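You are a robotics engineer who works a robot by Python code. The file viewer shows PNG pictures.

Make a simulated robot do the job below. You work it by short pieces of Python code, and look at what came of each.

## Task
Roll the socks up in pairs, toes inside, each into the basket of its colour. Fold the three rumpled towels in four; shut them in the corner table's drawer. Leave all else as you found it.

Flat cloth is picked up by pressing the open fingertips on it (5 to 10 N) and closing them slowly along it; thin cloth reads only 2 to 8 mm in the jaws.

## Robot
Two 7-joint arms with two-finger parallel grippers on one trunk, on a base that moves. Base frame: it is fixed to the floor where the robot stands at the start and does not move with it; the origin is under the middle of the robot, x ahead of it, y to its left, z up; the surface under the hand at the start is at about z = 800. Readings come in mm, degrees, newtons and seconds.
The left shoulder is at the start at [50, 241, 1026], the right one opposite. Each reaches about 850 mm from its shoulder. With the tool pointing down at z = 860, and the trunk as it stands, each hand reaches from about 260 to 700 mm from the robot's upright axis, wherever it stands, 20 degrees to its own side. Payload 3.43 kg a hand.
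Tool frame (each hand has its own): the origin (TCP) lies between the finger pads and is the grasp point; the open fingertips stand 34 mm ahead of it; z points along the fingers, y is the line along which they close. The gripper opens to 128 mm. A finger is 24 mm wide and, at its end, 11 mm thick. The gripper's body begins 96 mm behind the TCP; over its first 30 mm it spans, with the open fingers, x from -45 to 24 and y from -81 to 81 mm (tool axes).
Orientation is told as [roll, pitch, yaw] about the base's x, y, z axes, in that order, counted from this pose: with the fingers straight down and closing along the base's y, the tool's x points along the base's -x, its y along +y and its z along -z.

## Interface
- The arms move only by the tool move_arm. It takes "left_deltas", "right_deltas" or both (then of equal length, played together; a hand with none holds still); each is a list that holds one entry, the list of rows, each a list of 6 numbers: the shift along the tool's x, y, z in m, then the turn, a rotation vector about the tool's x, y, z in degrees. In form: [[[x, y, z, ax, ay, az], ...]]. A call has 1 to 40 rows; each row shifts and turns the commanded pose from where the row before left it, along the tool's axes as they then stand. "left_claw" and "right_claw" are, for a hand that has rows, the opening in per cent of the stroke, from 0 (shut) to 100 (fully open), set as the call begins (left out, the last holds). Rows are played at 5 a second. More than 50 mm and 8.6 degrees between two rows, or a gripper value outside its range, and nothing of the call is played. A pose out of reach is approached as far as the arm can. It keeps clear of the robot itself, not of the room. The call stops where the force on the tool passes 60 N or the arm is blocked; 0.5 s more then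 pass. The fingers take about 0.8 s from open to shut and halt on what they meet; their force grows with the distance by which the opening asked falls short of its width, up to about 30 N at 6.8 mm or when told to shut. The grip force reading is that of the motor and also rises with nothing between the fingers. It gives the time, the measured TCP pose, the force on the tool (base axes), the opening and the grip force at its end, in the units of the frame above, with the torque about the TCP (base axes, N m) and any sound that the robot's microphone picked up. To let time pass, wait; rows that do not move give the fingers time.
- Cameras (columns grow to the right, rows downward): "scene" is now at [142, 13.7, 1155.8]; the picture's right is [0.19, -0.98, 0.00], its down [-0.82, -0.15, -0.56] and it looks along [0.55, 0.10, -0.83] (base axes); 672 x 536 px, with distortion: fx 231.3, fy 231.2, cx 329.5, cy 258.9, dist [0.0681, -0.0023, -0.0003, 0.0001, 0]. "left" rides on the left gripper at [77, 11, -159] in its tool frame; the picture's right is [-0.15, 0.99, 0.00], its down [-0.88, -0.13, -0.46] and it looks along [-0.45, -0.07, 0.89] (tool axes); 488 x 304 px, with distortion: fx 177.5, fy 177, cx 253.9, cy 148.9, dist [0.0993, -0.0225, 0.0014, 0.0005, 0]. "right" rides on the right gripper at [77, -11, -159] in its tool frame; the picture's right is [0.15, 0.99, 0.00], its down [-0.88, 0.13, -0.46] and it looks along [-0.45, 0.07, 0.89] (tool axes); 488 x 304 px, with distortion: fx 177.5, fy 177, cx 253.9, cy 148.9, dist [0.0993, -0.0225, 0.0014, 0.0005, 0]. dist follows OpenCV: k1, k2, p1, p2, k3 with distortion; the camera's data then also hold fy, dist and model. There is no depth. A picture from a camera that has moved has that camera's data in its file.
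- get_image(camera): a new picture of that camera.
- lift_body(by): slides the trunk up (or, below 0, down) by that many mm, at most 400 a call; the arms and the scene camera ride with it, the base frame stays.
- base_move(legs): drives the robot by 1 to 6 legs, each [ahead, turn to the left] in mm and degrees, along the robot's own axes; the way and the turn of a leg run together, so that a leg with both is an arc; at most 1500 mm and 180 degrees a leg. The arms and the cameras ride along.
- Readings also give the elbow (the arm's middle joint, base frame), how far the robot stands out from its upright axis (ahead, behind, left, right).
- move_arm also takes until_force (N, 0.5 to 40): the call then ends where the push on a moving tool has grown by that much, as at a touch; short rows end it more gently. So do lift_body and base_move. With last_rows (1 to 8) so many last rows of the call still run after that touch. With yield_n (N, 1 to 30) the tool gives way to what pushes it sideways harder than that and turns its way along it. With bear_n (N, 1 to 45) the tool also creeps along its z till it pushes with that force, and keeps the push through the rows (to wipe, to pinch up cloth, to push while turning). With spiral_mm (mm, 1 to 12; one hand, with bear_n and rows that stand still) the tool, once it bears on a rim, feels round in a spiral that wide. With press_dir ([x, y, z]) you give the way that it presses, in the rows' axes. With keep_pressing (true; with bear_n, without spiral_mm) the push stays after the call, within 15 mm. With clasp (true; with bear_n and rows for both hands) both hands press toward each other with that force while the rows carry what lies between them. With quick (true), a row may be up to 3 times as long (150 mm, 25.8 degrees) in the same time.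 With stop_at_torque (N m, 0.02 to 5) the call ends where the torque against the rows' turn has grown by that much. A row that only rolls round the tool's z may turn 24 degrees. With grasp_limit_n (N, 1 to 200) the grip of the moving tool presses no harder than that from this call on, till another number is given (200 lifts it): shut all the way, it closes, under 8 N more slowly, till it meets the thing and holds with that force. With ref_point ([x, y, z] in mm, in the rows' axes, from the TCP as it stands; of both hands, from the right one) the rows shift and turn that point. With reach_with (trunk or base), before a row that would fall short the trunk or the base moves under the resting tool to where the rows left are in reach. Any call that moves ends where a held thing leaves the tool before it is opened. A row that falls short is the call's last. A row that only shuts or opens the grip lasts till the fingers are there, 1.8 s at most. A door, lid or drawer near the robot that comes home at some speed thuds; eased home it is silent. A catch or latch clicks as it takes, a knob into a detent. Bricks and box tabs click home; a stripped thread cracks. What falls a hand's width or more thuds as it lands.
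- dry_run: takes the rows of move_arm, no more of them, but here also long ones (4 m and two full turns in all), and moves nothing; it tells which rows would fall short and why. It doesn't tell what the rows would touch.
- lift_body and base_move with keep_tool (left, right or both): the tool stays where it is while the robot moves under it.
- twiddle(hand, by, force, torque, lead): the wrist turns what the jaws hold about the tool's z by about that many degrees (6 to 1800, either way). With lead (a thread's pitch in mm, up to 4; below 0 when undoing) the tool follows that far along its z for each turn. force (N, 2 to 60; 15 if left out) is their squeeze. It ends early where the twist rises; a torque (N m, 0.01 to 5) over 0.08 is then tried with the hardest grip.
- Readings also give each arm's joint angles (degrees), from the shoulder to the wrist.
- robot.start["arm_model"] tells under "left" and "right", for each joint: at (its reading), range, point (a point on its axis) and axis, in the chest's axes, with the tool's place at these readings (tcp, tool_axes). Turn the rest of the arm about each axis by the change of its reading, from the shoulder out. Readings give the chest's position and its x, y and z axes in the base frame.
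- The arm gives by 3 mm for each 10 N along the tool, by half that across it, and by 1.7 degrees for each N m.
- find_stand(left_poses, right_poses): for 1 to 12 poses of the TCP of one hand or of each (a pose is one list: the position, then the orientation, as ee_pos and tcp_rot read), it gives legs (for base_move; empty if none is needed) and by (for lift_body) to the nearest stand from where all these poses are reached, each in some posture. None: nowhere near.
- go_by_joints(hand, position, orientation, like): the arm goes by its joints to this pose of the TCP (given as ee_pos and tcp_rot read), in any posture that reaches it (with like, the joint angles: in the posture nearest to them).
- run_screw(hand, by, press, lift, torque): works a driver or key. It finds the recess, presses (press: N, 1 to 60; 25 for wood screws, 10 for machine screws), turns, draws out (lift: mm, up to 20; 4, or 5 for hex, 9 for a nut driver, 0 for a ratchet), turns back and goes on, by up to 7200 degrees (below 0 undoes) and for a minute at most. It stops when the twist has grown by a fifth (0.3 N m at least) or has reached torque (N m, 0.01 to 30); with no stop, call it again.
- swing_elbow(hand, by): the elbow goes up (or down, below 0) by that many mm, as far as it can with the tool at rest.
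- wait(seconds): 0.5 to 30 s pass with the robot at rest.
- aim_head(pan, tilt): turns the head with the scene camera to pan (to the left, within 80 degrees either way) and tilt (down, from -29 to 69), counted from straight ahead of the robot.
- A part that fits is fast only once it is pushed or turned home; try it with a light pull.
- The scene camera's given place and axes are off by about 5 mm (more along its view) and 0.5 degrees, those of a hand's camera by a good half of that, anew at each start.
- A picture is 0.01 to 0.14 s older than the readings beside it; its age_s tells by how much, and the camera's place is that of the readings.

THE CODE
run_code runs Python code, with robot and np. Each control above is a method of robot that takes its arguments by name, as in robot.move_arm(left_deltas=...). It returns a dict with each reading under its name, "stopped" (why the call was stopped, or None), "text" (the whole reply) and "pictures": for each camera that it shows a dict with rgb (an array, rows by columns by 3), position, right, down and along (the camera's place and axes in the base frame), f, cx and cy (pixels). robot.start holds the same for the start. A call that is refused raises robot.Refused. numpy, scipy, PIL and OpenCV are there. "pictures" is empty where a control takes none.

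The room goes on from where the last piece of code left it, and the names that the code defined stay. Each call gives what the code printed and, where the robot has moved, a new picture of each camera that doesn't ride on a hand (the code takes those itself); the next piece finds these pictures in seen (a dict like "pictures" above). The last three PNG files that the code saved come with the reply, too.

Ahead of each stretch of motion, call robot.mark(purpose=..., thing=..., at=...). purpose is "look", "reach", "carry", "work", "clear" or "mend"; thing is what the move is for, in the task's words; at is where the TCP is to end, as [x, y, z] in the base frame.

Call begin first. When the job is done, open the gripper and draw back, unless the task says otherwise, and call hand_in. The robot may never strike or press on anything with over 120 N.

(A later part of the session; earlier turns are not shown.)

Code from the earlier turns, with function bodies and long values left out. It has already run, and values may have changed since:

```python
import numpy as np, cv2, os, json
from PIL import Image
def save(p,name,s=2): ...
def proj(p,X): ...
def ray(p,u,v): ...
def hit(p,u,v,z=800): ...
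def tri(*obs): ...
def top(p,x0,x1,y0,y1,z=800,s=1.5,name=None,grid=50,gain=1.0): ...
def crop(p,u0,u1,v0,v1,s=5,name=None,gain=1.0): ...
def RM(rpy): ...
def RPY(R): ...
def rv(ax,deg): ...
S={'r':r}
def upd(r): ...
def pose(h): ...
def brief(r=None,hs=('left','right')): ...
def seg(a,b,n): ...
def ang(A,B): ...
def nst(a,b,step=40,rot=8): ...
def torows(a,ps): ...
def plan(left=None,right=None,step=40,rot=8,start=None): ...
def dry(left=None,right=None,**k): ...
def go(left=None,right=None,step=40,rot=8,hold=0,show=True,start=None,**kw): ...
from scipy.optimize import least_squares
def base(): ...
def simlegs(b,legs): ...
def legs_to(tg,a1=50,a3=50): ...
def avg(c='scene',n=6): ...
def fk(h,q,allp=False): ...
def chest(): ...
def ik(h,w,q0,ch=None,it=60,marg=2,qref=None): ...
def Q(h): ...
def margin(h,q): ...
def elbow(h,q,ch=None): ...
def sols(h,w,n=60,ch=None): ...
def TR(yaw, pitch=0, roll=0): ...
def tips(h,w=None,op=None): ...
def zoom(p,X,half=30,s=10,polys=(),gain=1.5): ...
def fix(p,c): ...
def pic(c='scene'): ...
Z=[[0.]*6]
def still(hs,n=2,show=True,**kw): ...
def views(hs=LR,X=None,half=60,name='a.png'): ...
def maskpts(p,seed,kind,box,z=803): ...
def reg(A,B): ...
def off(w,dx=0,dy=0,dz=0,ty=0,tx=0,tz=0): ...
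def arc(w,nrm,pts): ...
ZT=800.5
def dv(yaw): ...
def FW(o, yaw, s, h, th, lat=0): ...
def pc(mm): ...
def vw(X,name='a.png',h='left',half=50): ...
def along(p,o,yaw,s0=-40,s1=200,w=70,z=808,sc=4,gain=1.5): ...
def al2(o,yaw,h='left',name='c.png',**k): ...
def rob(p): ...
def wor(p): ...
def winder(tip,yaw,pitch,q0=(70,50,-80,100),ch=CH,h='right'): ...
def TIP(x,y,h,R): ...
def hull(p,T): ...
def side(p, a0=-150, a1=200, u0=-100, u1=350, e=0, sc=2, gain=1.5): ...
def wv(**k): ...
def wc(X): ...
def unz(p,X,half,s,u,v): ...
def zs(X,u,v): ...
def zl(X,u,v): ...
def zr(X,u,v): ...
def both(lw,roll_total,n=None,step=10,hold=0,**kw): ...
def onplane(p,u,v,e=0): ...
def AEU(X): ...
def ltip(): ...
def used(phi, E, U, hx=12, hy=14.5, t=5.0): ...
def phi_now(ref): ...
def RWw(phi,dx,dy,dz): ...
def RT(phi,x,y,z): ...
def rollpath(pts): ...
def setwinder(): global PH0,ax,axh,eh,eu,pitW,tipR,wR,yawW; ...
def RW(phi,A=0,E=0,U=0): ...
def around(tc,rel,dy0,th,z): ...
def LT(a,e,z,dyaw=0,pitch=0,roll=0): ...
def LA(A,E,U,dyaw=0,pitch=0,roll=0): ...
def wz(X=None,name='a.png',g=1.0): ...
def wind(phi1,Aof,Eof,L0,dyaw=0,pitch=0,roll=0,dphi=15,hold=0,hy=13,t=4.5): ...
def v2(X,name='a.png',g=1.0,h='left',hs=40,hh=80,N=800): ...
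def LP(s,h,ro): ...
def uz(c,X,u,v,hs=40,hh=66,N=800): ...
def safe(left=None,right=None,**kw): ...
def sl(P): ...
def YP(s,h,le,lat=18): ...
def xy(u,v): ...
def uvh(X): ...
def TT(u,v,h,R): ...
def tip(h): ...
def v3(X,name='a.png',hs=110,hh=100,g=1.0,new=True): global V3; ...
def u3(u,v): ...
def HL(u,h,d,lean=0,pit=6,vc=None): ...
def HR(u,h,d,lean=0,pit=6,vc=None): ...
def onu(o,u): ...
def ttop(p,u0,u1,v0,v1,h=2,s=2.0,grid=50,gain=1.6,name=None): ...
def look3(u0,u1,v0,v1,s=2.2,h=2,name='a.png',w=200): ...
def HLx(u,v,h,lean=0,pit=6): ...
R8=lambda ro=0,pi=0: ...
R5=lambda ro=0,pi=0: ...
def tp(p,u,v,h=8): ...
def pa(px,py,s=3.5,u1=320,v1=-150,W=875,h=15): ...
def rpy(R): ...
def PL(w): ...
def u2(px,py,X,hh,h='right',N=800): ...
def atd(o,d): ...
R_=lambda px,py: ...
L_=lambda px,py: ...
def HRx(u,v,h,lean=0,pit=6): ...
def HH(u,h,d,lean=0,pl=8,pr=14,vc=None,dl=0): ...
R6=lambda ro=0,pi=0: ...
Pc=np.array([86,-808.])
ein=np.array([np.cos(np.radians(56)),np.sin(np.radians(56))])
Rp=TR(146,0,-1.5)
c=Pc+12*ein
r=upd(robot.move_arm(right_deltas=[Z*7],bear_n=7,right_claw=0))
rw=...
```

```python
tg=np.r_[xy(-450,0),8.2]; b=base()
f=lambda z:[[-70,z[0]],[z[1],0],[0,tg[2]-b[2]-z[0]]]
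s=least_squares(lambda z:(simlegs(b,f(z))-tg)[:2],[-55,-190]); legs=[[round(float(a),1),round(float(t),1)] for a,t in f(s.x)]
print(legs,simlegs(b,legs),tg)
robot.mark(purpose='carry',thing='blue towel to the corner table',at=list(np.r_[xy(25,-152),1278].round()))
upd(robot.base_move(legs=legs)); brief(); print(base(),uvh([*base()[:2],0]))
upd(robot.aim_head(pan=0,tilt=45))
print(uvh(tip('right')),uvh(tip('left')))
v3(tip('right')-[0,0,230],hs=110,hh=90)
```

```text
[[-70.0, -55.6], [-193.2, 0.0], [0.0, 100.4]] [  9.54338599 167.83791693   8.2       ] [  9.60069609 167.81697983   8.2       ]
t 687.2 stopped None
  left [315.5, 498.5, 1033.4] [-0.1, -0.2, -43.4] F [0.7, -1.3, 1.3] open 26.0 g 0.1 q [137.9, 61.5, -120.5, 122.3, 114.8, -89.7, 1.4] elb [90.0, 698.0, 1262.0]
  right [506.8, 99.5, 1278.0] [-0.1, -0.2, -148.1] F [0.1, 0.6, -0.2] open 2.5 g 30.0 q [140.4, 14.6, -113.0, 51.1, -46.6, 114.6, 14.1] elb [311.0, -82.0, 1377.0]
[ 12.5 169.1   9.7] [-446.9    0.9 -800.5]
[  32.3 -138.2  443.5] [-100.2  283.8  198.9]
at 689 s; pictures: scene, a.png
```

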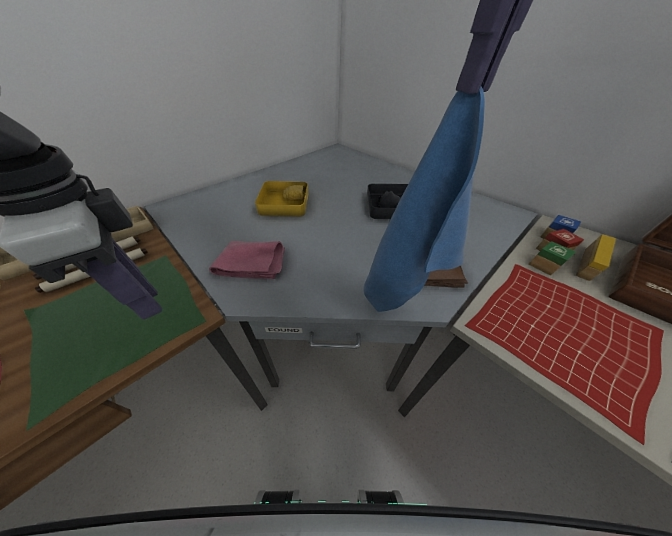

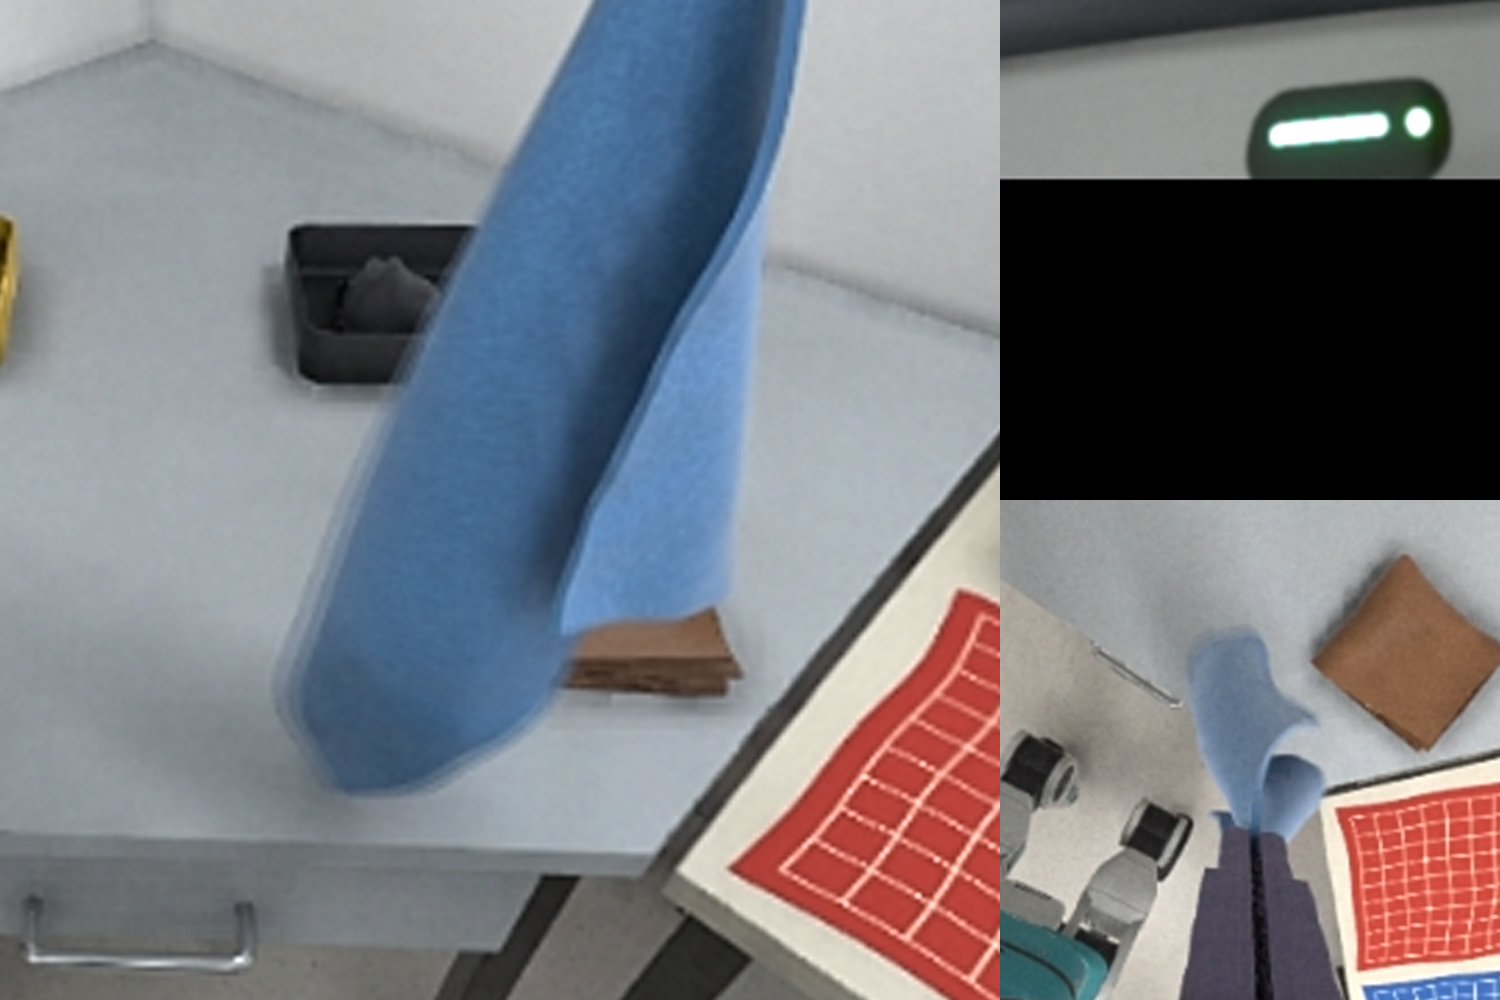

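```python
upd(robot.wait(seconds=1.5))
for cc in('scene','right'): S[cc]=avg(cc,4)
tr_=tip('right'); Xr=tr_-[0,0,280]
Image.fromarray(np.hstack([zoom(S['right'],Xr,55,8,gain=1.6),ttop(S['scene'],-120,320,-400,400,5,2,gain=1.6)[:880,200:1400]])).save('a.png')
print(uvh(S['right']['position']))
```

```text
[ 99.3 -97.2 636.4]
at 694 s; pictures: scene
```

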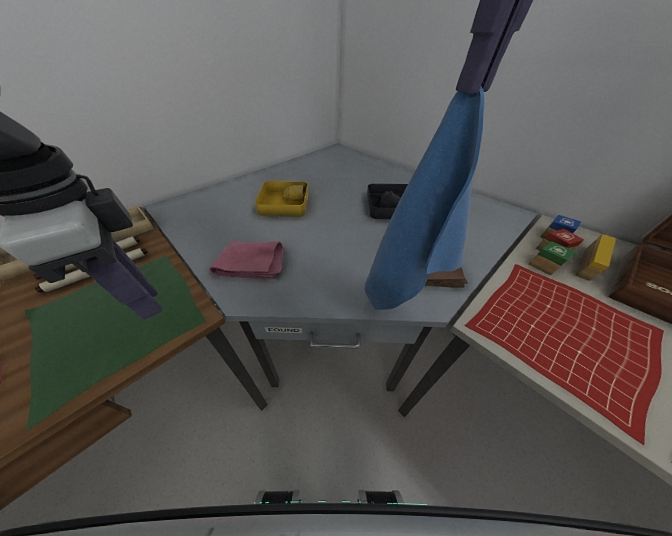

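```python
for cc in('scene','right'): S[cc]=avg(cc,4)
Image.fromarray(zoom(S['right'],Xr,55,8,gain=1.6)).save('b.png')
ttop(S['scene'],-120,320,-400,400,5,1.8,gain=1.6,name='c.png');
```

```text
at 697 s; pictures: b.png, c.png
```

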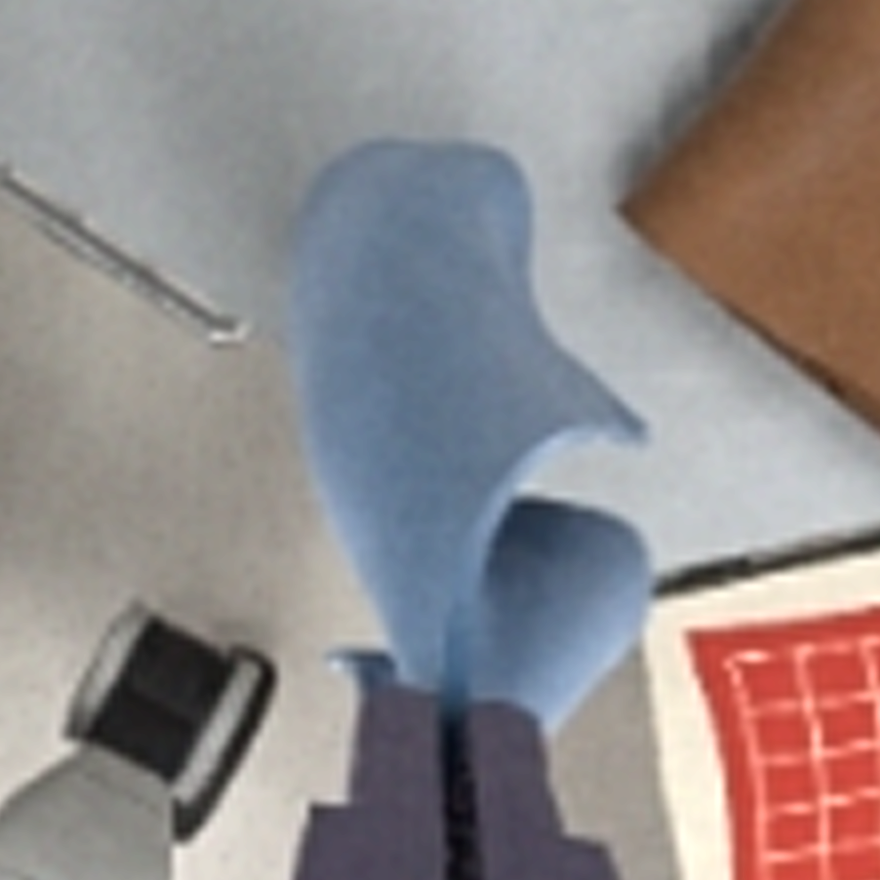

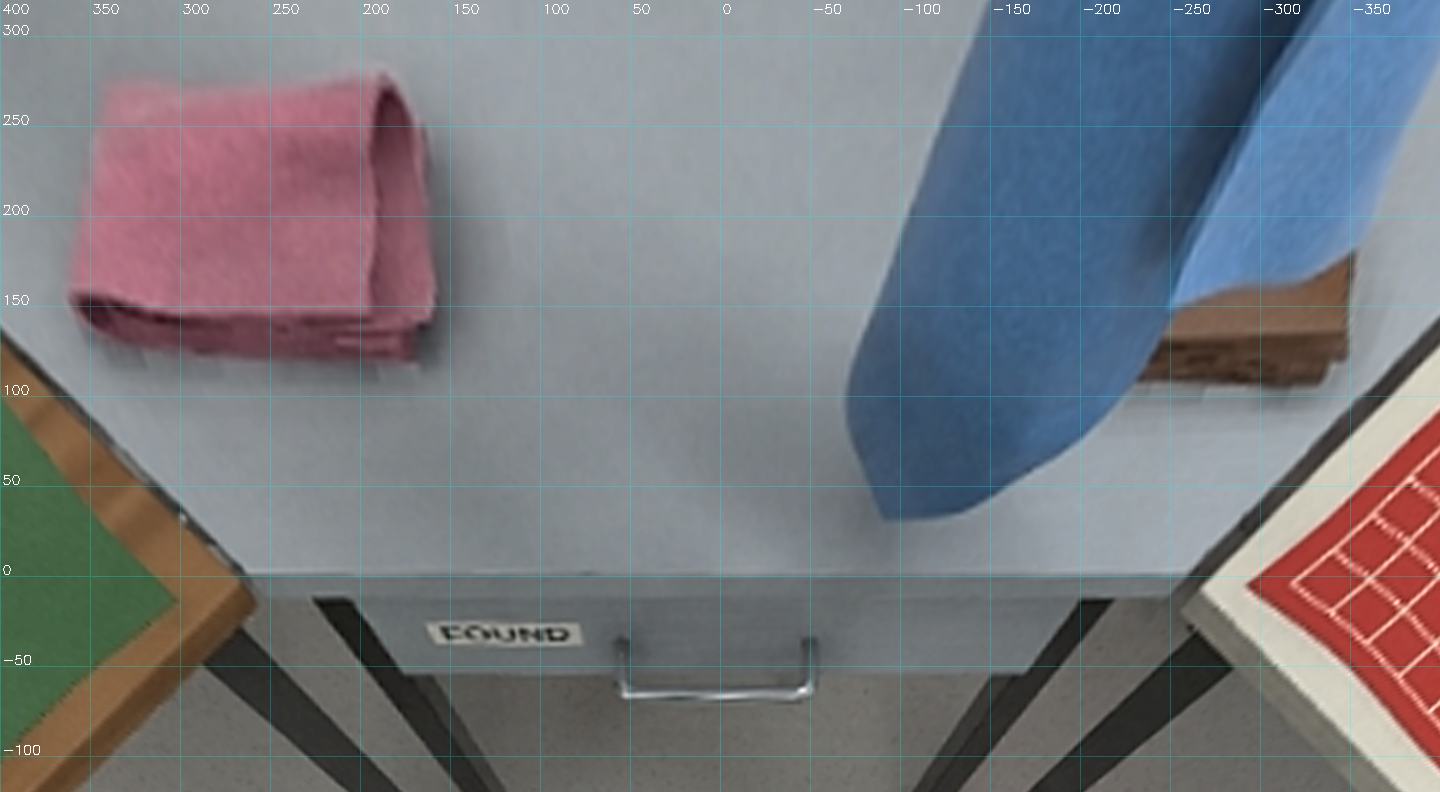

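```python
R_=lambda px,py: unz(S['right'],Xr,55,8,px,py)
for nm,o,d in [('A',R_(650,437),322),('A-40',R_(570,360),325),('bend',R_(533,300),330),('far flute',R_(515,160),345),('B',R_(330,657),235),('edge',R_(480,560),150)]:
    X=atd(o,d); print(nm,uvh(X),(uvh(X)-uvh(tr_)).round())
print(uvh(tr_)); brief(hs=['right'])
```

```text
A [  65.8 -200.8  129.4] [  34.  -63. -314.]
A-40 [  71.  -164.8  121.9] [  39.  -27. -322.]
bend [  79.4 -144.4  116.9] [  47.   -6. -327.]
far flute [ 109.8 -117.3  108. ] [  78.   21. -336.]
B [ -31.6 -138.4  217.4] [ -64.   -0. -226.]
edge [  32.4 -149.3  293.9] [   0.  -11. -150.]
[  32.3 -138.2  443.5]
t 693.3 stopped None
  right [506.8, 99.8, 1278.0] [-0.1, -0.2, -148.1] F [0.1, 0.7, -0.2] open 2.5 g 30.6 q [140.4, 14.6, -113.0, 51.1, -46.6, 114.6, 14.1] elb [311.0, -82.0, 1377.0]
at 697 s; pictures: none, as the robot has not moved
```

```python
rw=[TT(38,-135,443,TR(-62,0,0)),TT(45,-128,443,TR(24,0,0))]
Rl=TR(-90,72)
l0=pose('left'); l1=TT(28,-8,148,Rl)
lw=[TT(-10,150,185,TR(-68,38)),l1]
robot.mark(purpose='reach',thing='blue towel, second corner',at=list(l1[0].round()))
if safe(left=lw,right=rw,step=20,rot=7,hold=2,left_claw=pc(48)):
    upd(robot.wait(seconds=2))
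    Ap=np.r_[xy(20,-63),ZT+135]
    v3(Ap,hs=50,hh=60)
```

```text
t 703.2 stopped None
  left [483.8, 260.4, 958.9] [-0.1, -71.9, -89.8] F [-0.7, 1.2, 6.2] open 48.0 g 0.2 q [66.5, 38.3, -75.2, 83.4, 141.9, -57.8, -81.0] elb [222.0, 632.0, 1051.0]
  right [518.4, 111.5, 1278.0] [0.1, 0.0, 24.1] F [-0.7, -0.4, -0.7] open 2.5 g 30.4 q [138.6, 11.1, -113.1, 45.2, -47.3, 115.3, -160.2] elb [317.0, -62.0, 1373.0]
  >> left joints allow a turn about the tool's z of: [100.0, -260.0] | right joints allow a turn about the tool's z of: [340.0, -10.0]
at 706 s; pictures: scene, a.png
```

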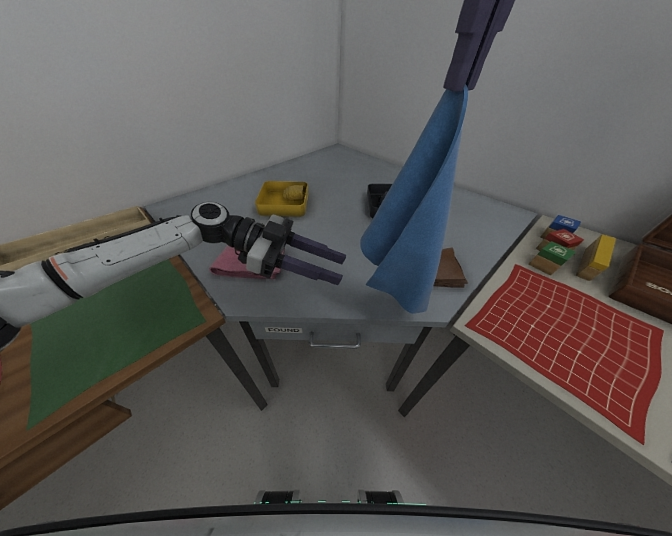

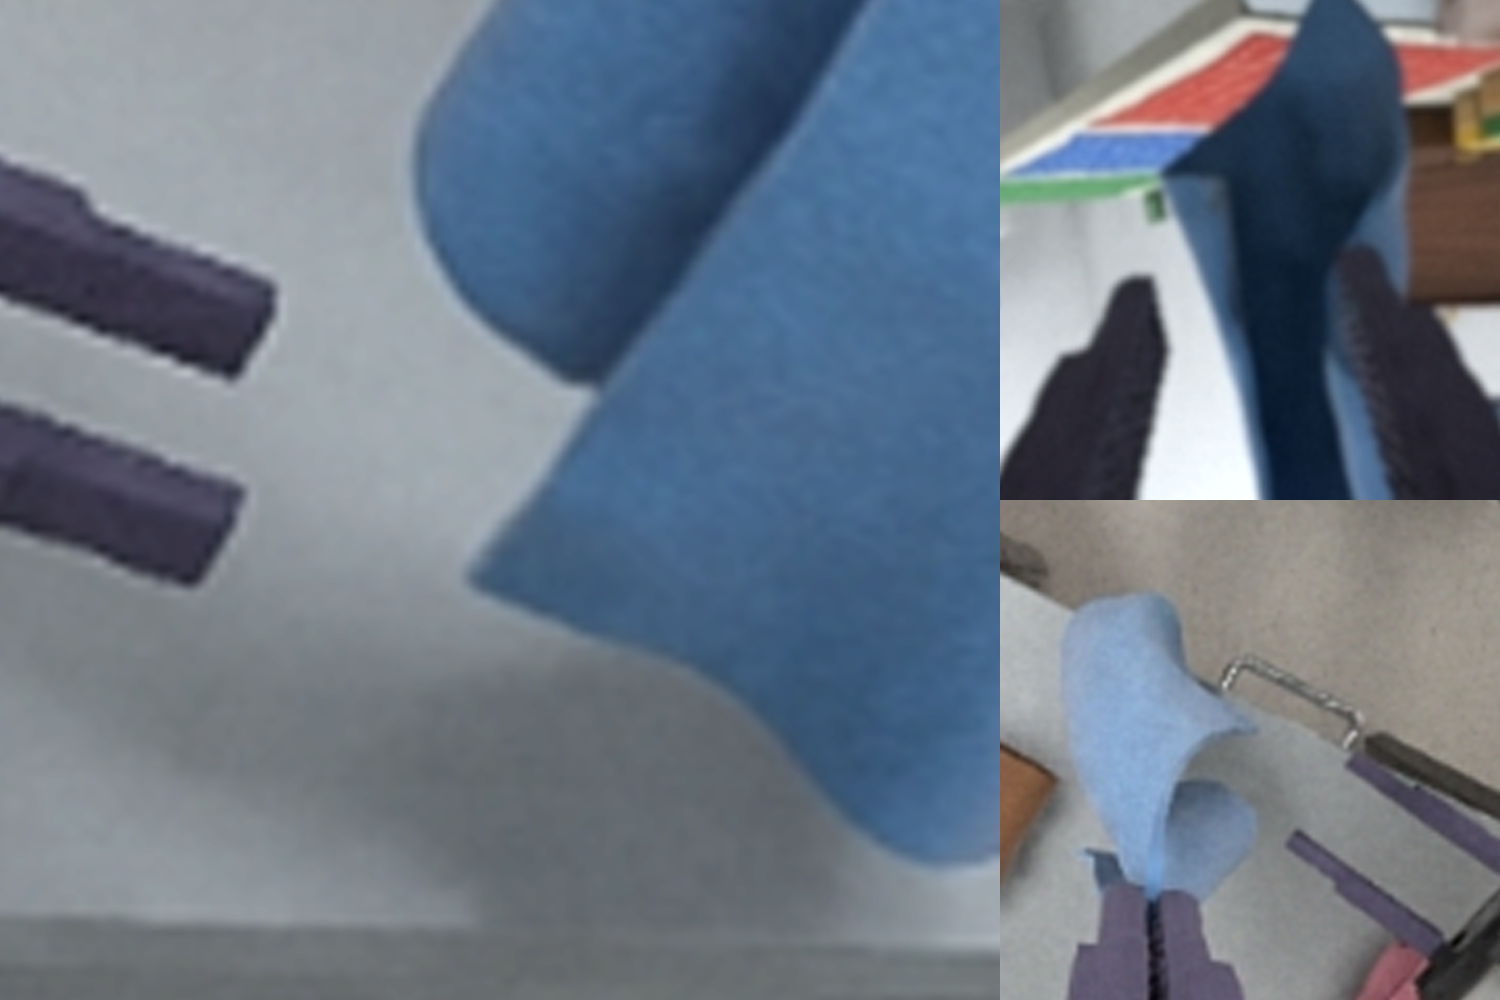

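```python
tr_=tip('right'); w=pose('left')
for nm,o in {'A':[(468,577),(1257,730)],'A3':[(468,577),(1257,730),(1226,180)],'in':[(690,670),(1187,672)]}.items():
    a,e=tri(*[u3(*x) for x in o]); print(nm,uvh(a),e,round(np.linalg.norm(a-tr_)),(w[1].T@(a-w[0])).round(1))
print(uvh(tip('left')))
```

```text
A [ 10.8 -60.7 120.6] [4.1, 4.1] 332 [  9.  -10.   94.5]
A3 [ 14.3 -60.5 111.6] [5.3, 5.3, 2.3] 340 [17.8 -6.5 96.6]
in [   1.5 -112.2  101. ] [8.7, 8.7] 346 [ 11.4 -12.  150.3]
[ 28.3  -7.9 147.9]
at 706 s; pictures: none, as the robot has not moved
```

```python
Ax=np.r_[xy(13,-60.5),ZT+113]; Rl=TR(-92,72); dl=Rl[:,2]
tg=Ax+25*dl-12*Rl[:,0]
robot.mark(purpose='reach',thing='blue towel, second corner',at=(tg-34*dl).round().tolist())
safe(left=[(tg-(34+42)*dl,Rl),(tg-34*dl,Rl)],step=[16,14],left_claw=pc(42),hold=1)
v3(tip('left'),hs=40,hh=50)
```

```text
t 707.8 stopped None
  left [476.4, 178.6, 928.0] [-0.1, -71.9, -92.2] F [-0.5, 0.9, 5.1] open 41.9 g 0.1 q [64.6, 28.1, -78.5, 81.5, 138.3, -51.0, -80.5] elb [251.0, 589.0, 1031.0]
  >> left joints allow a turn about the tool's z of: [100.0, -260.0]
at 709 s; pictures: scene, a.png
```

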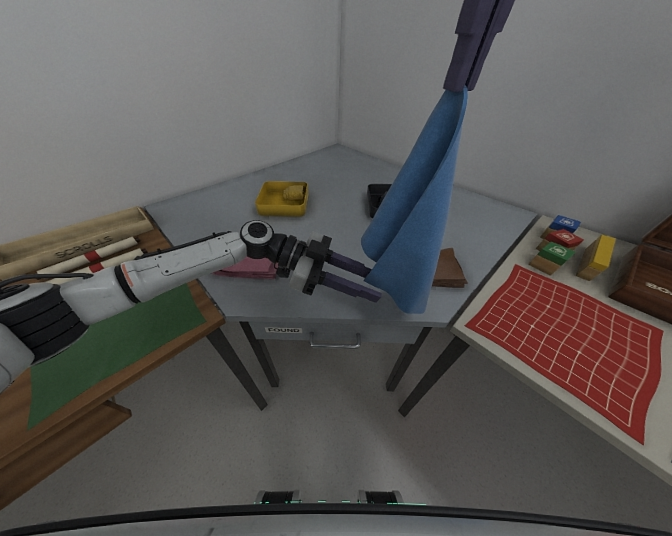

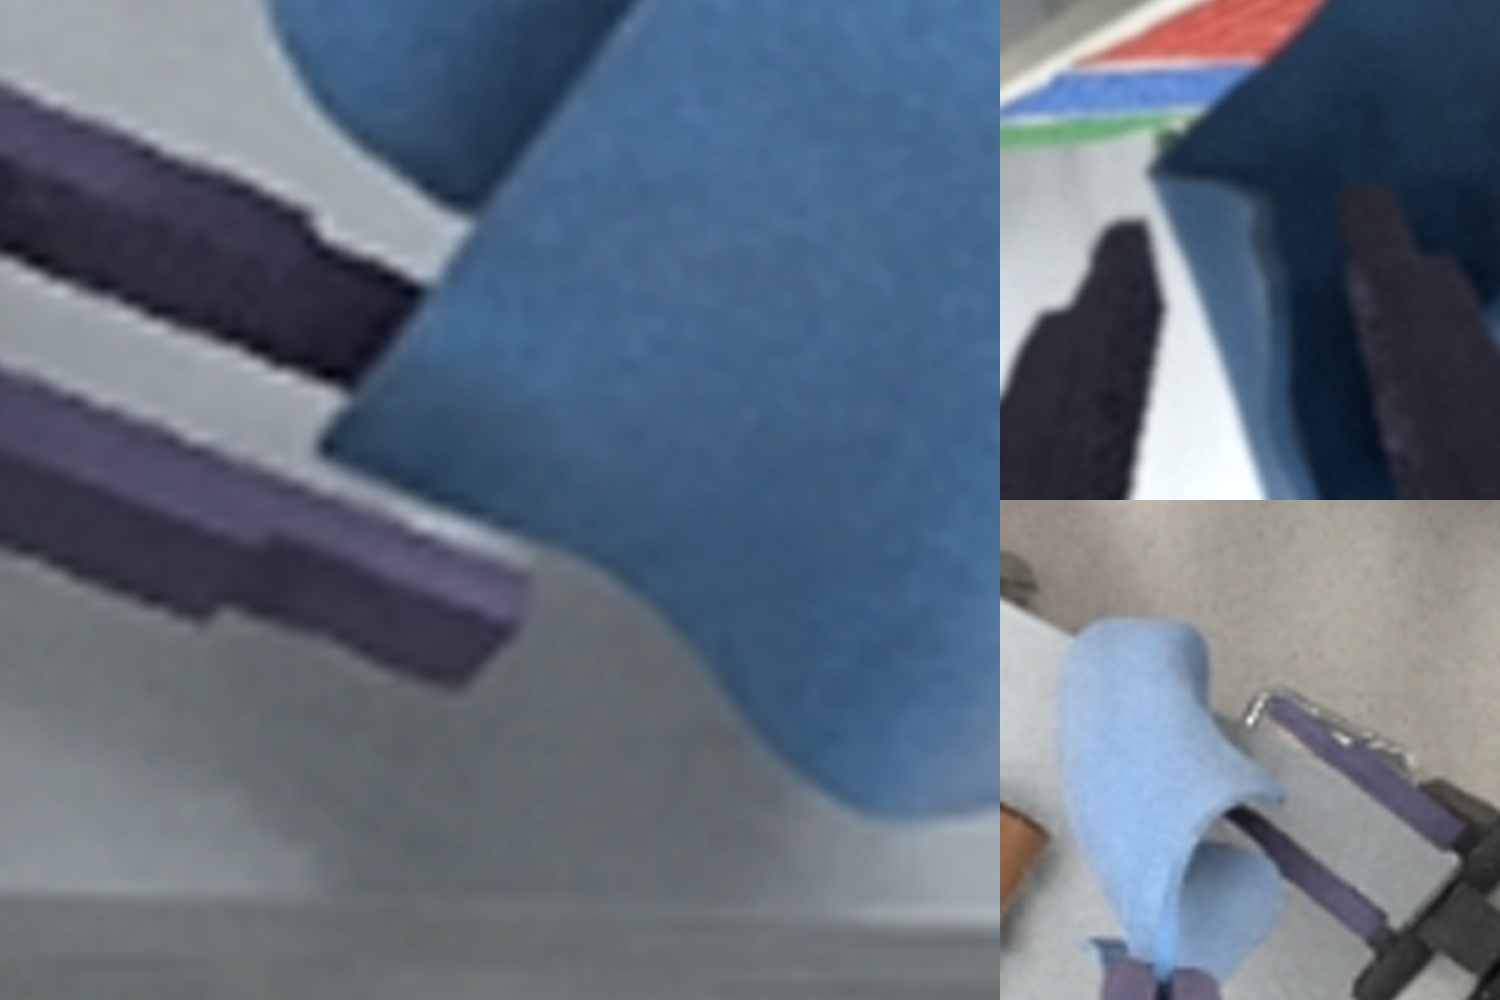

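```python
w=pose('left')
a,e=tri(u3(320,445),u3(1285,800),u3(1258,195)); t=w[1].T@(a-w[0]); print(t.round(1),e)
d=np.array([t[0]-12,t[1],t[2]-9]); print(d.round(1))
if np.abs(d[[0,2]]).max()>4: go(left=[off(w,tx=d[0],ty=d[1],tz=d[2])],step=10,show=False)
still(['left'],3,left_claw=0,grasp_limit_n=200)
v3(tip('left'),hs=40,hh=50); print(np.linalg.norm(tip('left')-tip('right')),S['r']['right_opening'])
```

```text
[18.9  8.3  6.6] [4.7, 0.3, 4.7]
[ 6.9  8.3 -2.4]
t 711.2 stopped None
  left [485.1, 183.3, 921.9] [-0.1, -71.9, -92.1] F [-1.4, 0.6, 6.0] open 2.5 g 29.6 q [64.1, 27.1, -77.8, 78.4, 138.5, -52.8, -82.1] elb [253.0, 584.0, 1028.0]
  >> left joints allow a turn about the tool's z of: [100.0, -270.0]
336.75787152862483 2.5
at 712 s; pictures: scene, a.png
```

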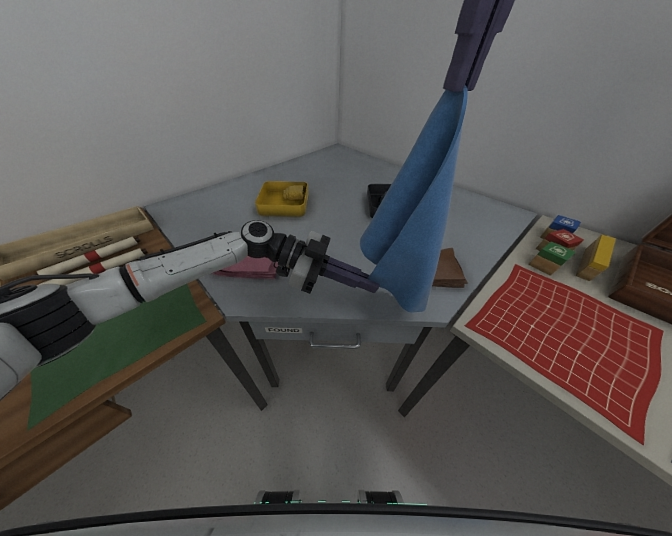

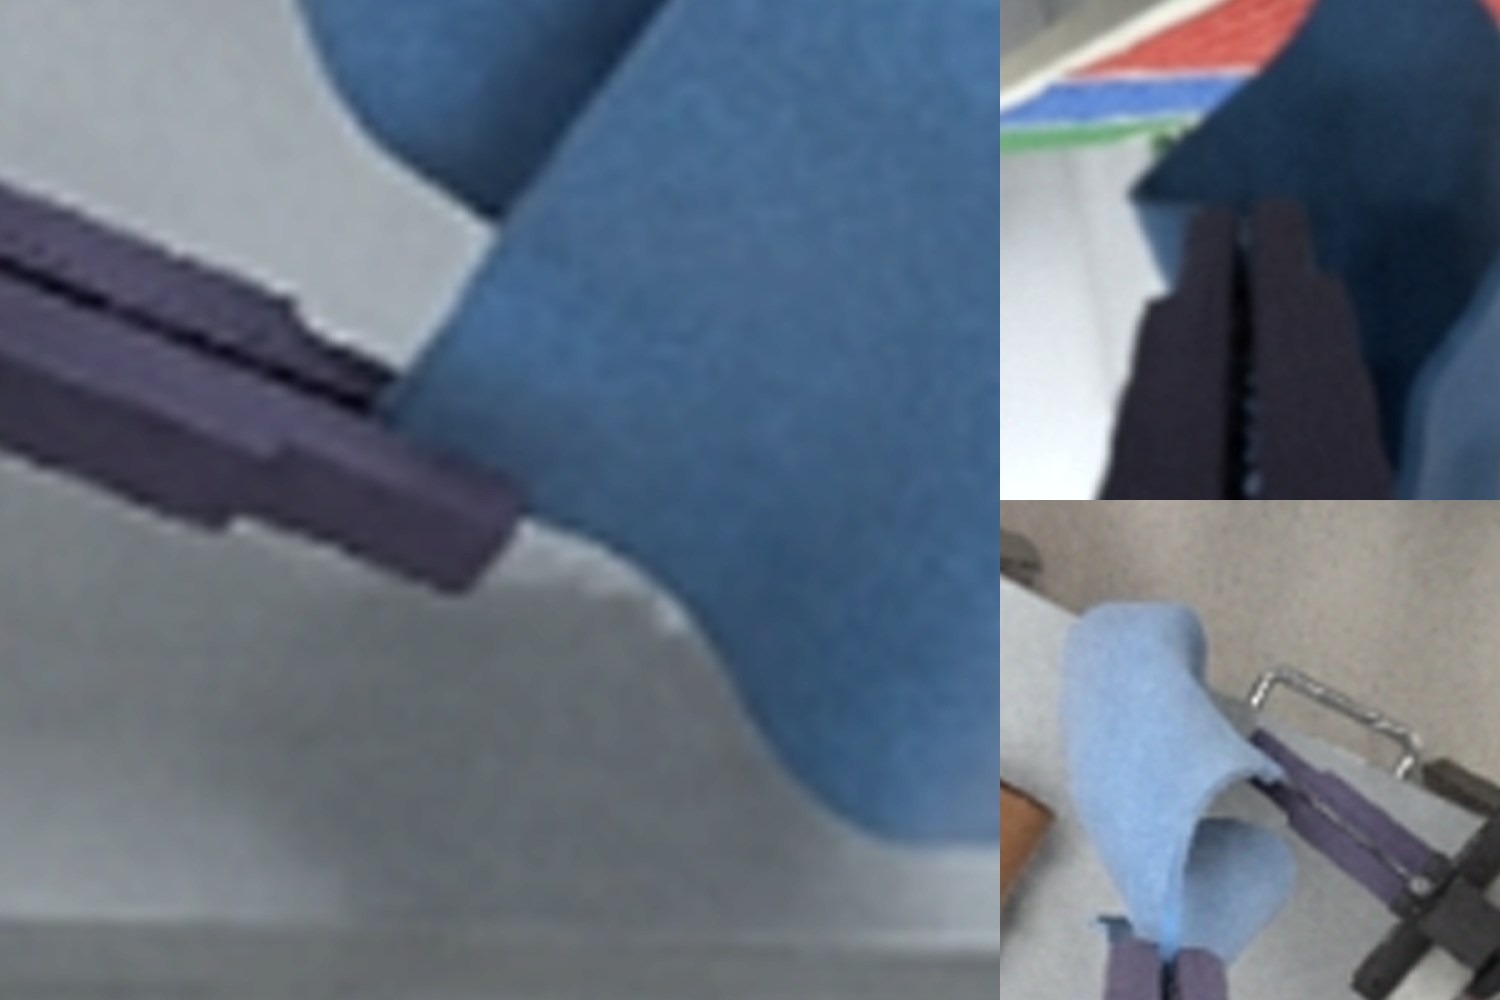

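```python
def HRx(u,v,h,lean=0,pit=6): return TT(u,v,h,TR(-81.8,-pit,lean))
lw=[TT(12,-30,165,TR(-88,56)),TT(0,70,240,TR(-85,32)),HLx(-20,162,305,0,8)]
rw=[TT(30,-135,425,TR(-10,0)),TT(8,-150,380,TR(-46,-5)),HRx(-20,-162,315,0,14)]
robot.mark(purpose='work',thing='blue towel: spread it by two corners',at=list(rw[-1][0].round()))
if safe(left=lw,right=rw,step=20,rot=7,hold=3):
    upd(robot.wait(seconds=1))
    v3(np.r_[xy(-20,0),1000],hs=150,hh=130)
```

```text
t 716.2 stopped None
  left [411.8, 394.5, 1138.8] [-0.1, -8.2, -81.9] F [-1.4, -0.4, 0.3] open 2.5 g 30.5 q [122.8, 38.4, -93.4, 93.3, 121.9, -98.4, -33.2] elb [201.0, 629.0, 1285.0]
  right [459.3, 60.4, 1148.5] [-0.1, 13.9, -81.5] F [-0.3, 0.0, 0.9] open 2.5 g 29.6 q [144.3, 43.1, -121.3, 96.7, -42.6, 85.9, -43.8] elb [283.0, -229.0, 1335.0]
  >> left joints allow a turn about the tool's z of: [140.0, -230.0] | right joints allow a turn about the tool's z of: [230.0, -140.0]
at 718 s; pictures: scene, a.png
```

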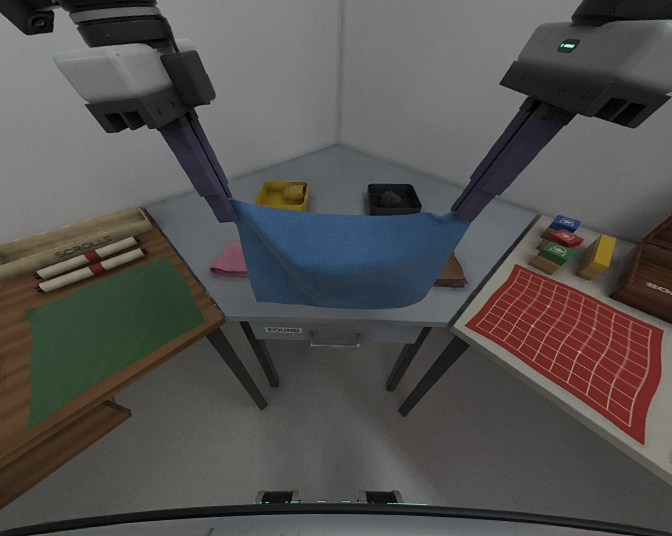

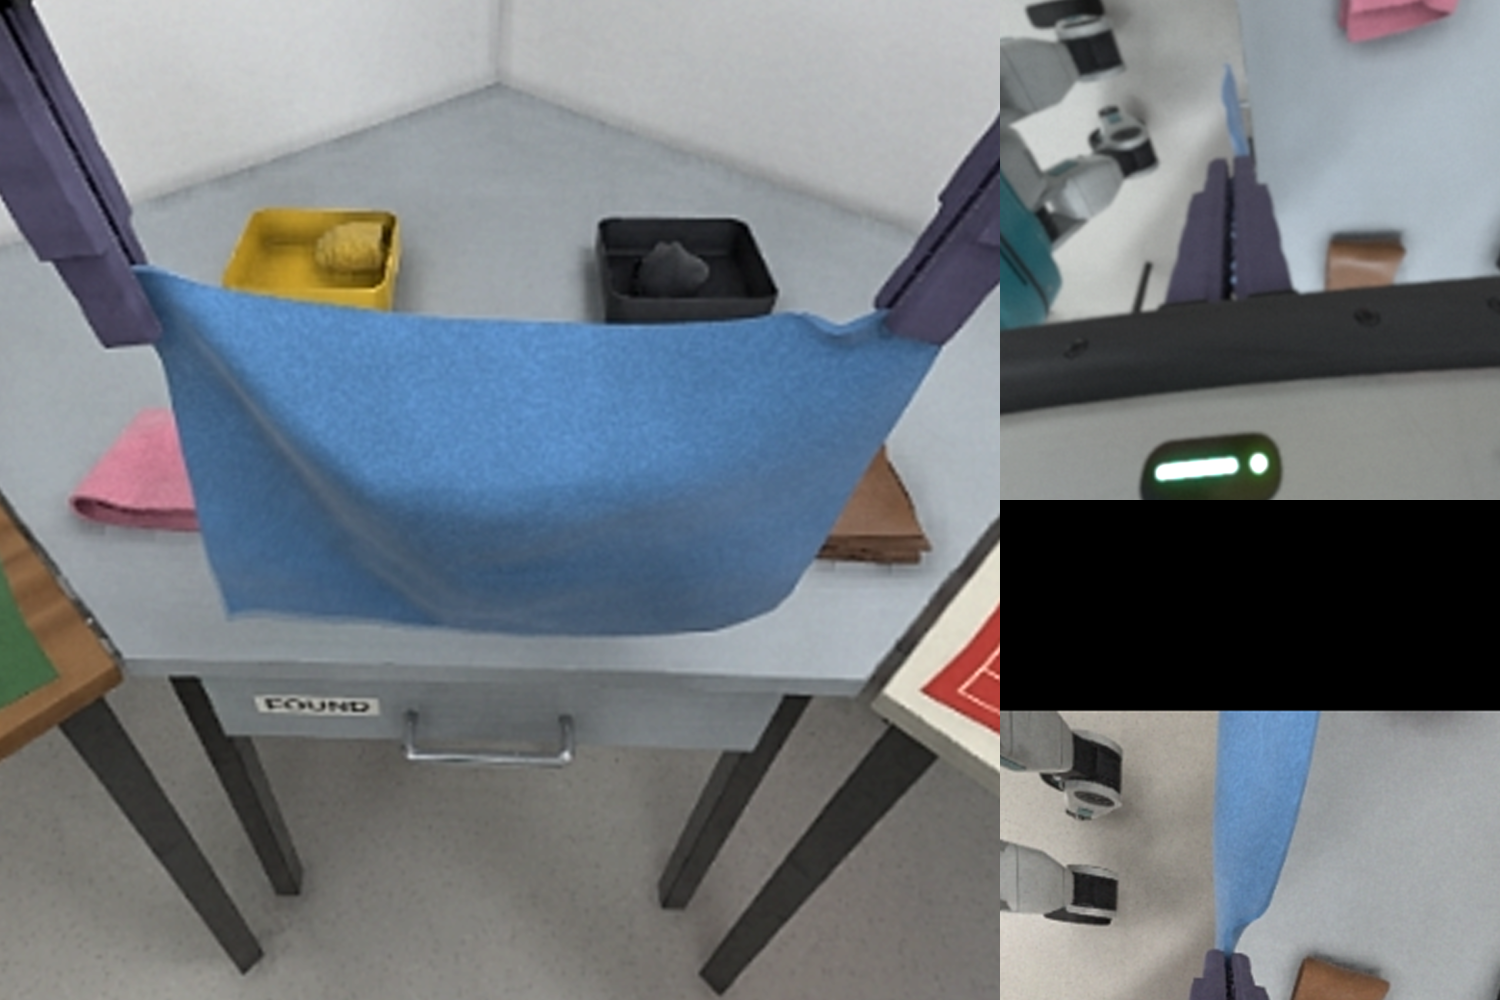

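```python
for uv in[(230,617),(520,633),(715,630),(780,605),(140,267),(520,322),(880,312),(940,345)]: print(uv,onu(u3(*uv),-20))
print('BL',uvh(tri(u3(230,617),u3(1229,66))[0]))
print(uvh(tip('left')),uvh(tip('right')))
Image.fromarray(np.hstack([cv2.resize(S['right']['rgb'],None,fx=2,fy=2),cv2.resize(S['left']['rgb'],None,fx=2,fy=2)])).save('b.png')
```

```text
(230, 617) [-20.  163.7  89.8]
(520, 633) [-20.  -16.   79.9]
(715, 630) [ -20.  -134.    89.9]
(780, 605) [ -20.  -164.9  117.5]
(140, 267) [-20.  146.1 331.1]
(520, 322) [-20.   -5.1 309.6]
(880, 312) [ -20.  -147.7  316. ]
(940, 345) [ -20.  -177.   300.4]
BL [-15.8 169.3  80.5]
[-19.5 162.3 304.6] [ -20.3 -162.   315. ]
at 718 s; pictures: b.png
```

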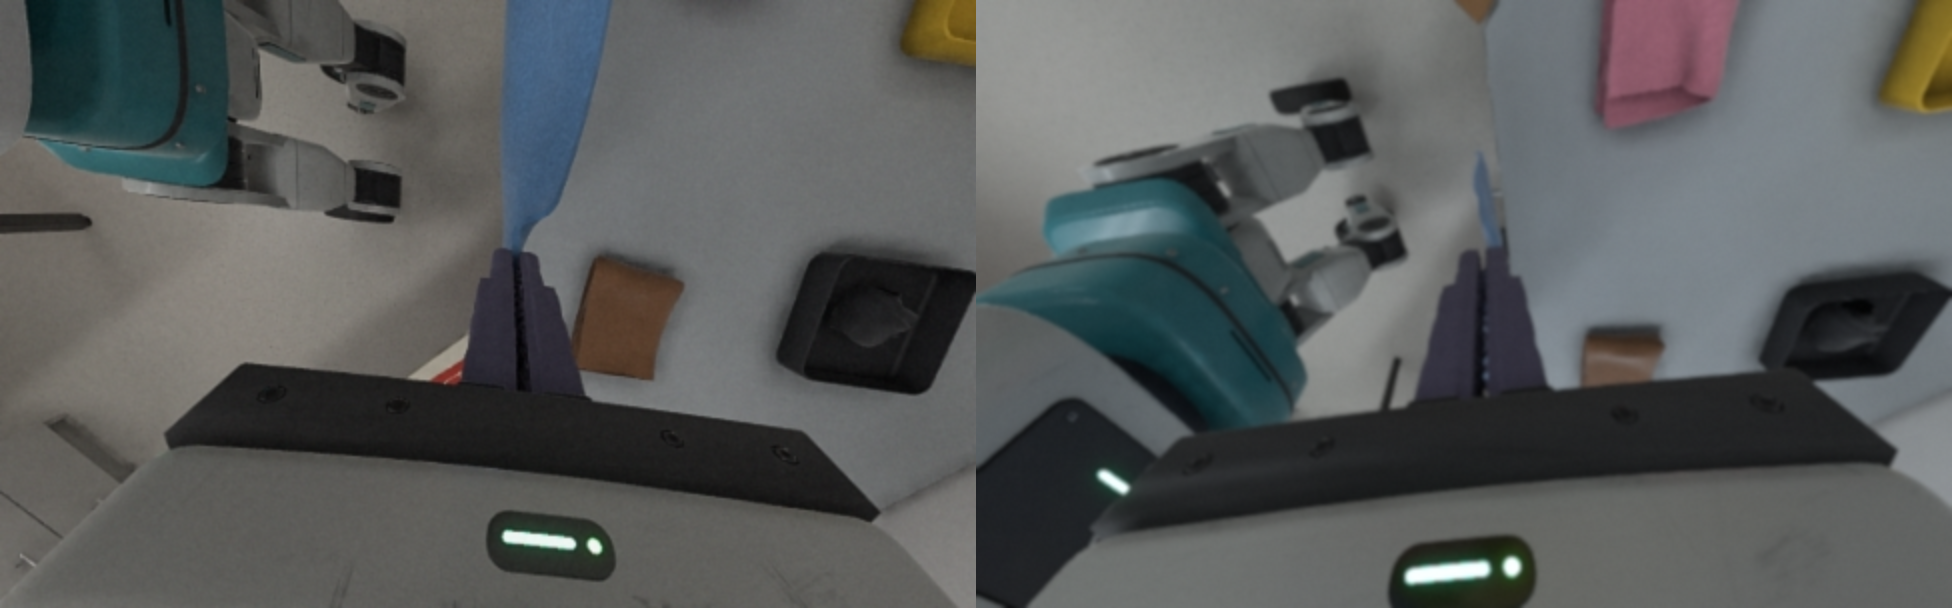

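```python
VC=0; D_=334
P1=[HH(-62,250,D_,0,8,14,None,10),HH(-62,208,D_,0,8,14,None,10)]
P2=[HH(u,h,D_,0,9,12,None,10) for u,h in[(0,205),(65,190),(120,155),(165,112)]]
P3=[HH(u,h,D_,l,8,12,None,dl) for u,h,l,dl in[(130,98,8,8),(80,68,20,4),(45,42,27,0),(28,22,30,0)]]
print(robot.dry_run(**plan([p[0] for p in P1+P2+P3],[p[1] for p in P1+P2+P3],step=70))['text'])
robot.mark(purpose='work',thing='blue towel: lay it flat and fold it in half',at=P3[-1][1][0].round().tolist())
if safe(left=[p[0] for p in P1+P2],right=[p[1] for p in P1+P2],step=[18,14,15,15,15,15],hold=1):
    look3(-50,220,-230,230,s=2.4)
    Image.fromarray(zoom(S['scene'],np.r_[xy(80,0),830],85,6,gain=1.7)[200:800]).save('b.png')
```

```text
every row is in reach
t 725.2 stopped None
  left [593.1, 426.7, 935.3] [0.4, -8.9, -81.6] F [-0.3, -1.6, 2.1] open 2.5 g 30.0 q [96.8, 19.0, -101.3, 50.6, 108.4, -82.5, -61.5] elb [299.0, 550.0, 1180.0]
  right [642.9, 82.1, 946.5] [0.2, 12.1, -82.0] F [-0.7, 1.2, 1.2] open 2.5 g 30.0 q [106.6, 25.6, -119.9, 57.6, -54.0, 74.4, -64.7] elb [398.0, -126.0, 1221.0]
  >> left joints allow a turn about the tool's z of: [110.0, -240.0] | right joints allow a turn about the tool's z of: [240.0, -110.0]
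at 726 s; pictures: scene, a.png, b.png
```

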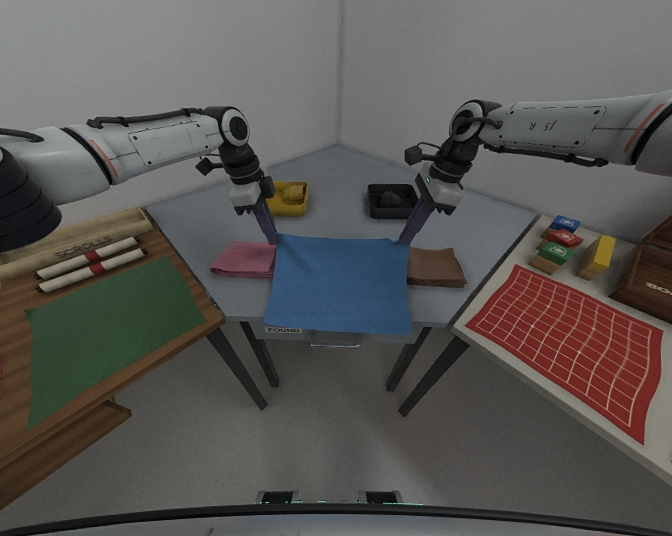

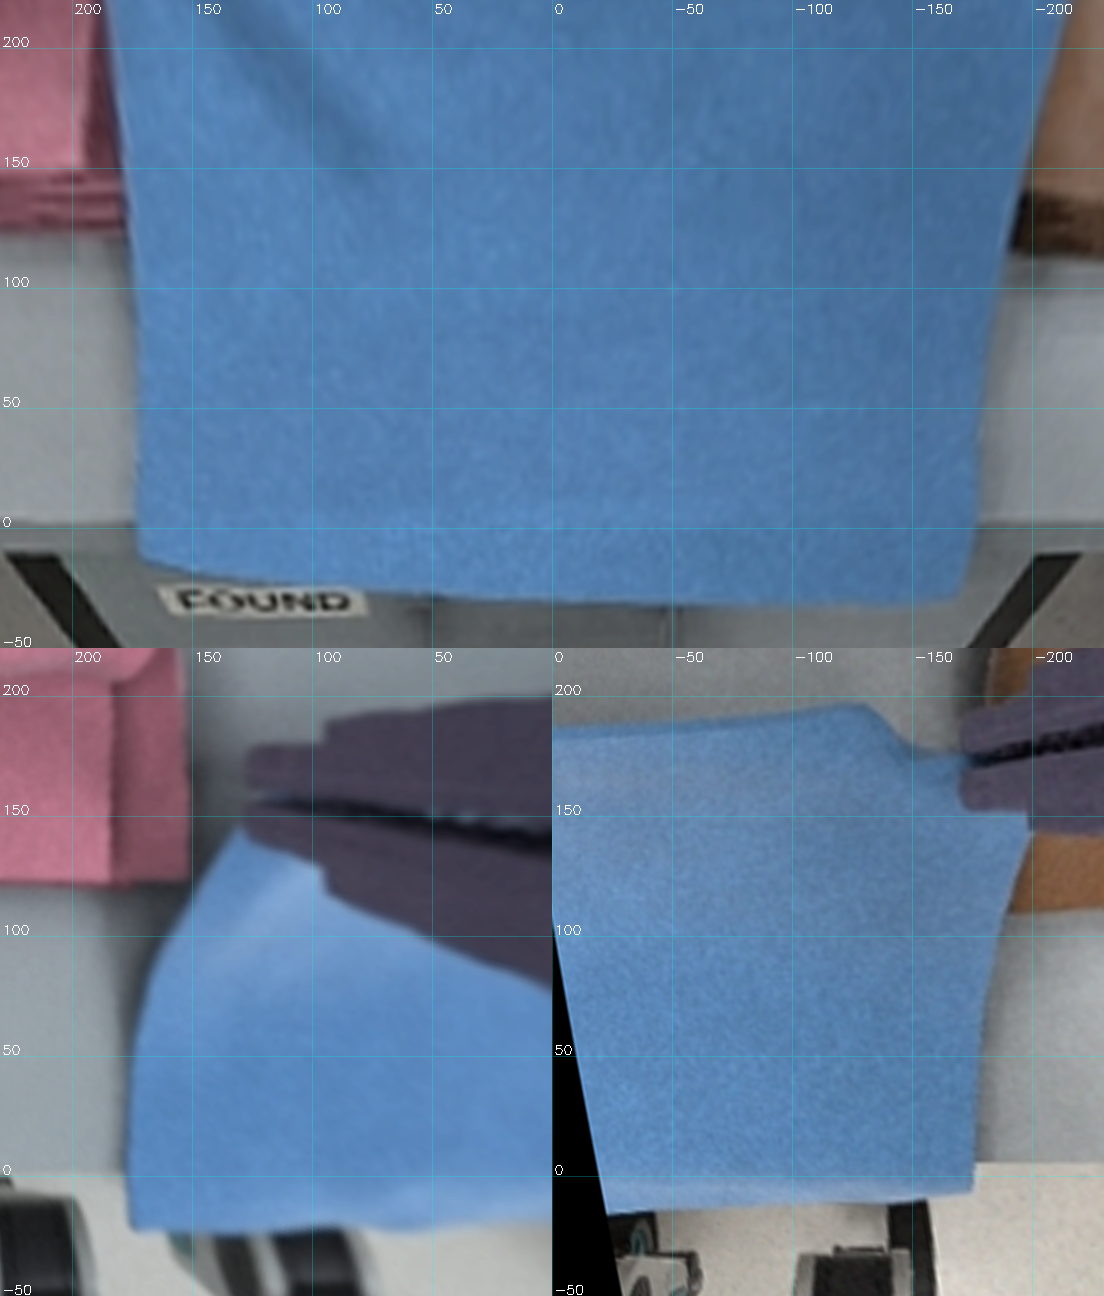

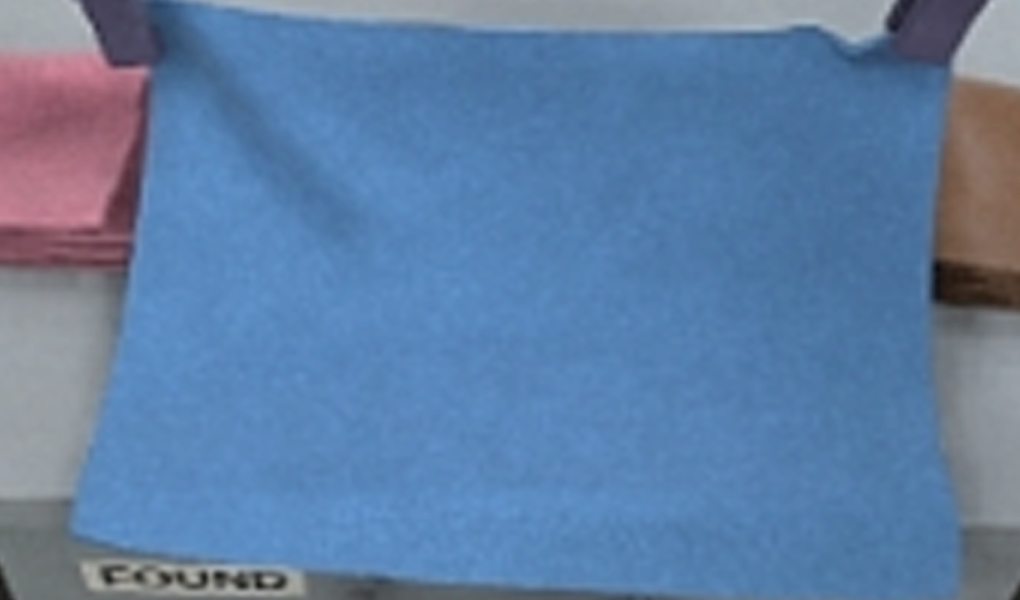

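```python
safe(left=[HLx(180,167,98,3,9)],right=[HRx(196,-166,108,4,12)],step=12,hold=1)
look3(-50,220,-230,230,s=2.4)
```

```text
t 726.7 stopped None
  left [607.2, 427.7, 931.7] [2.8, -8.9, -81.7] F [-1.1, -0.1, 0.7] open 2.5 g 30.2 q [96.2, 18.0, -101.1, 48.7, 107.1, -80.4, -62.3] elb [302.0, 545.0, 1176.0]
  right [671.5, 88.5, 941.5] [4.0, 12.1, -81.8] F [-0.3, 1.4, -0.3] open 2.5 g 30.2 q [105.1, 22.3, -121.0, 51.3, -53.3, 71.6, -67.5] elb [403.0, -108.0, 1214.0]
  >> left joints allow a turn about the tool's z of: [110.0, -240.0] | right joints allow a turn about the tool's z of: [240.0, -110.0]
at 727 s; pictures: scene, a.png
```

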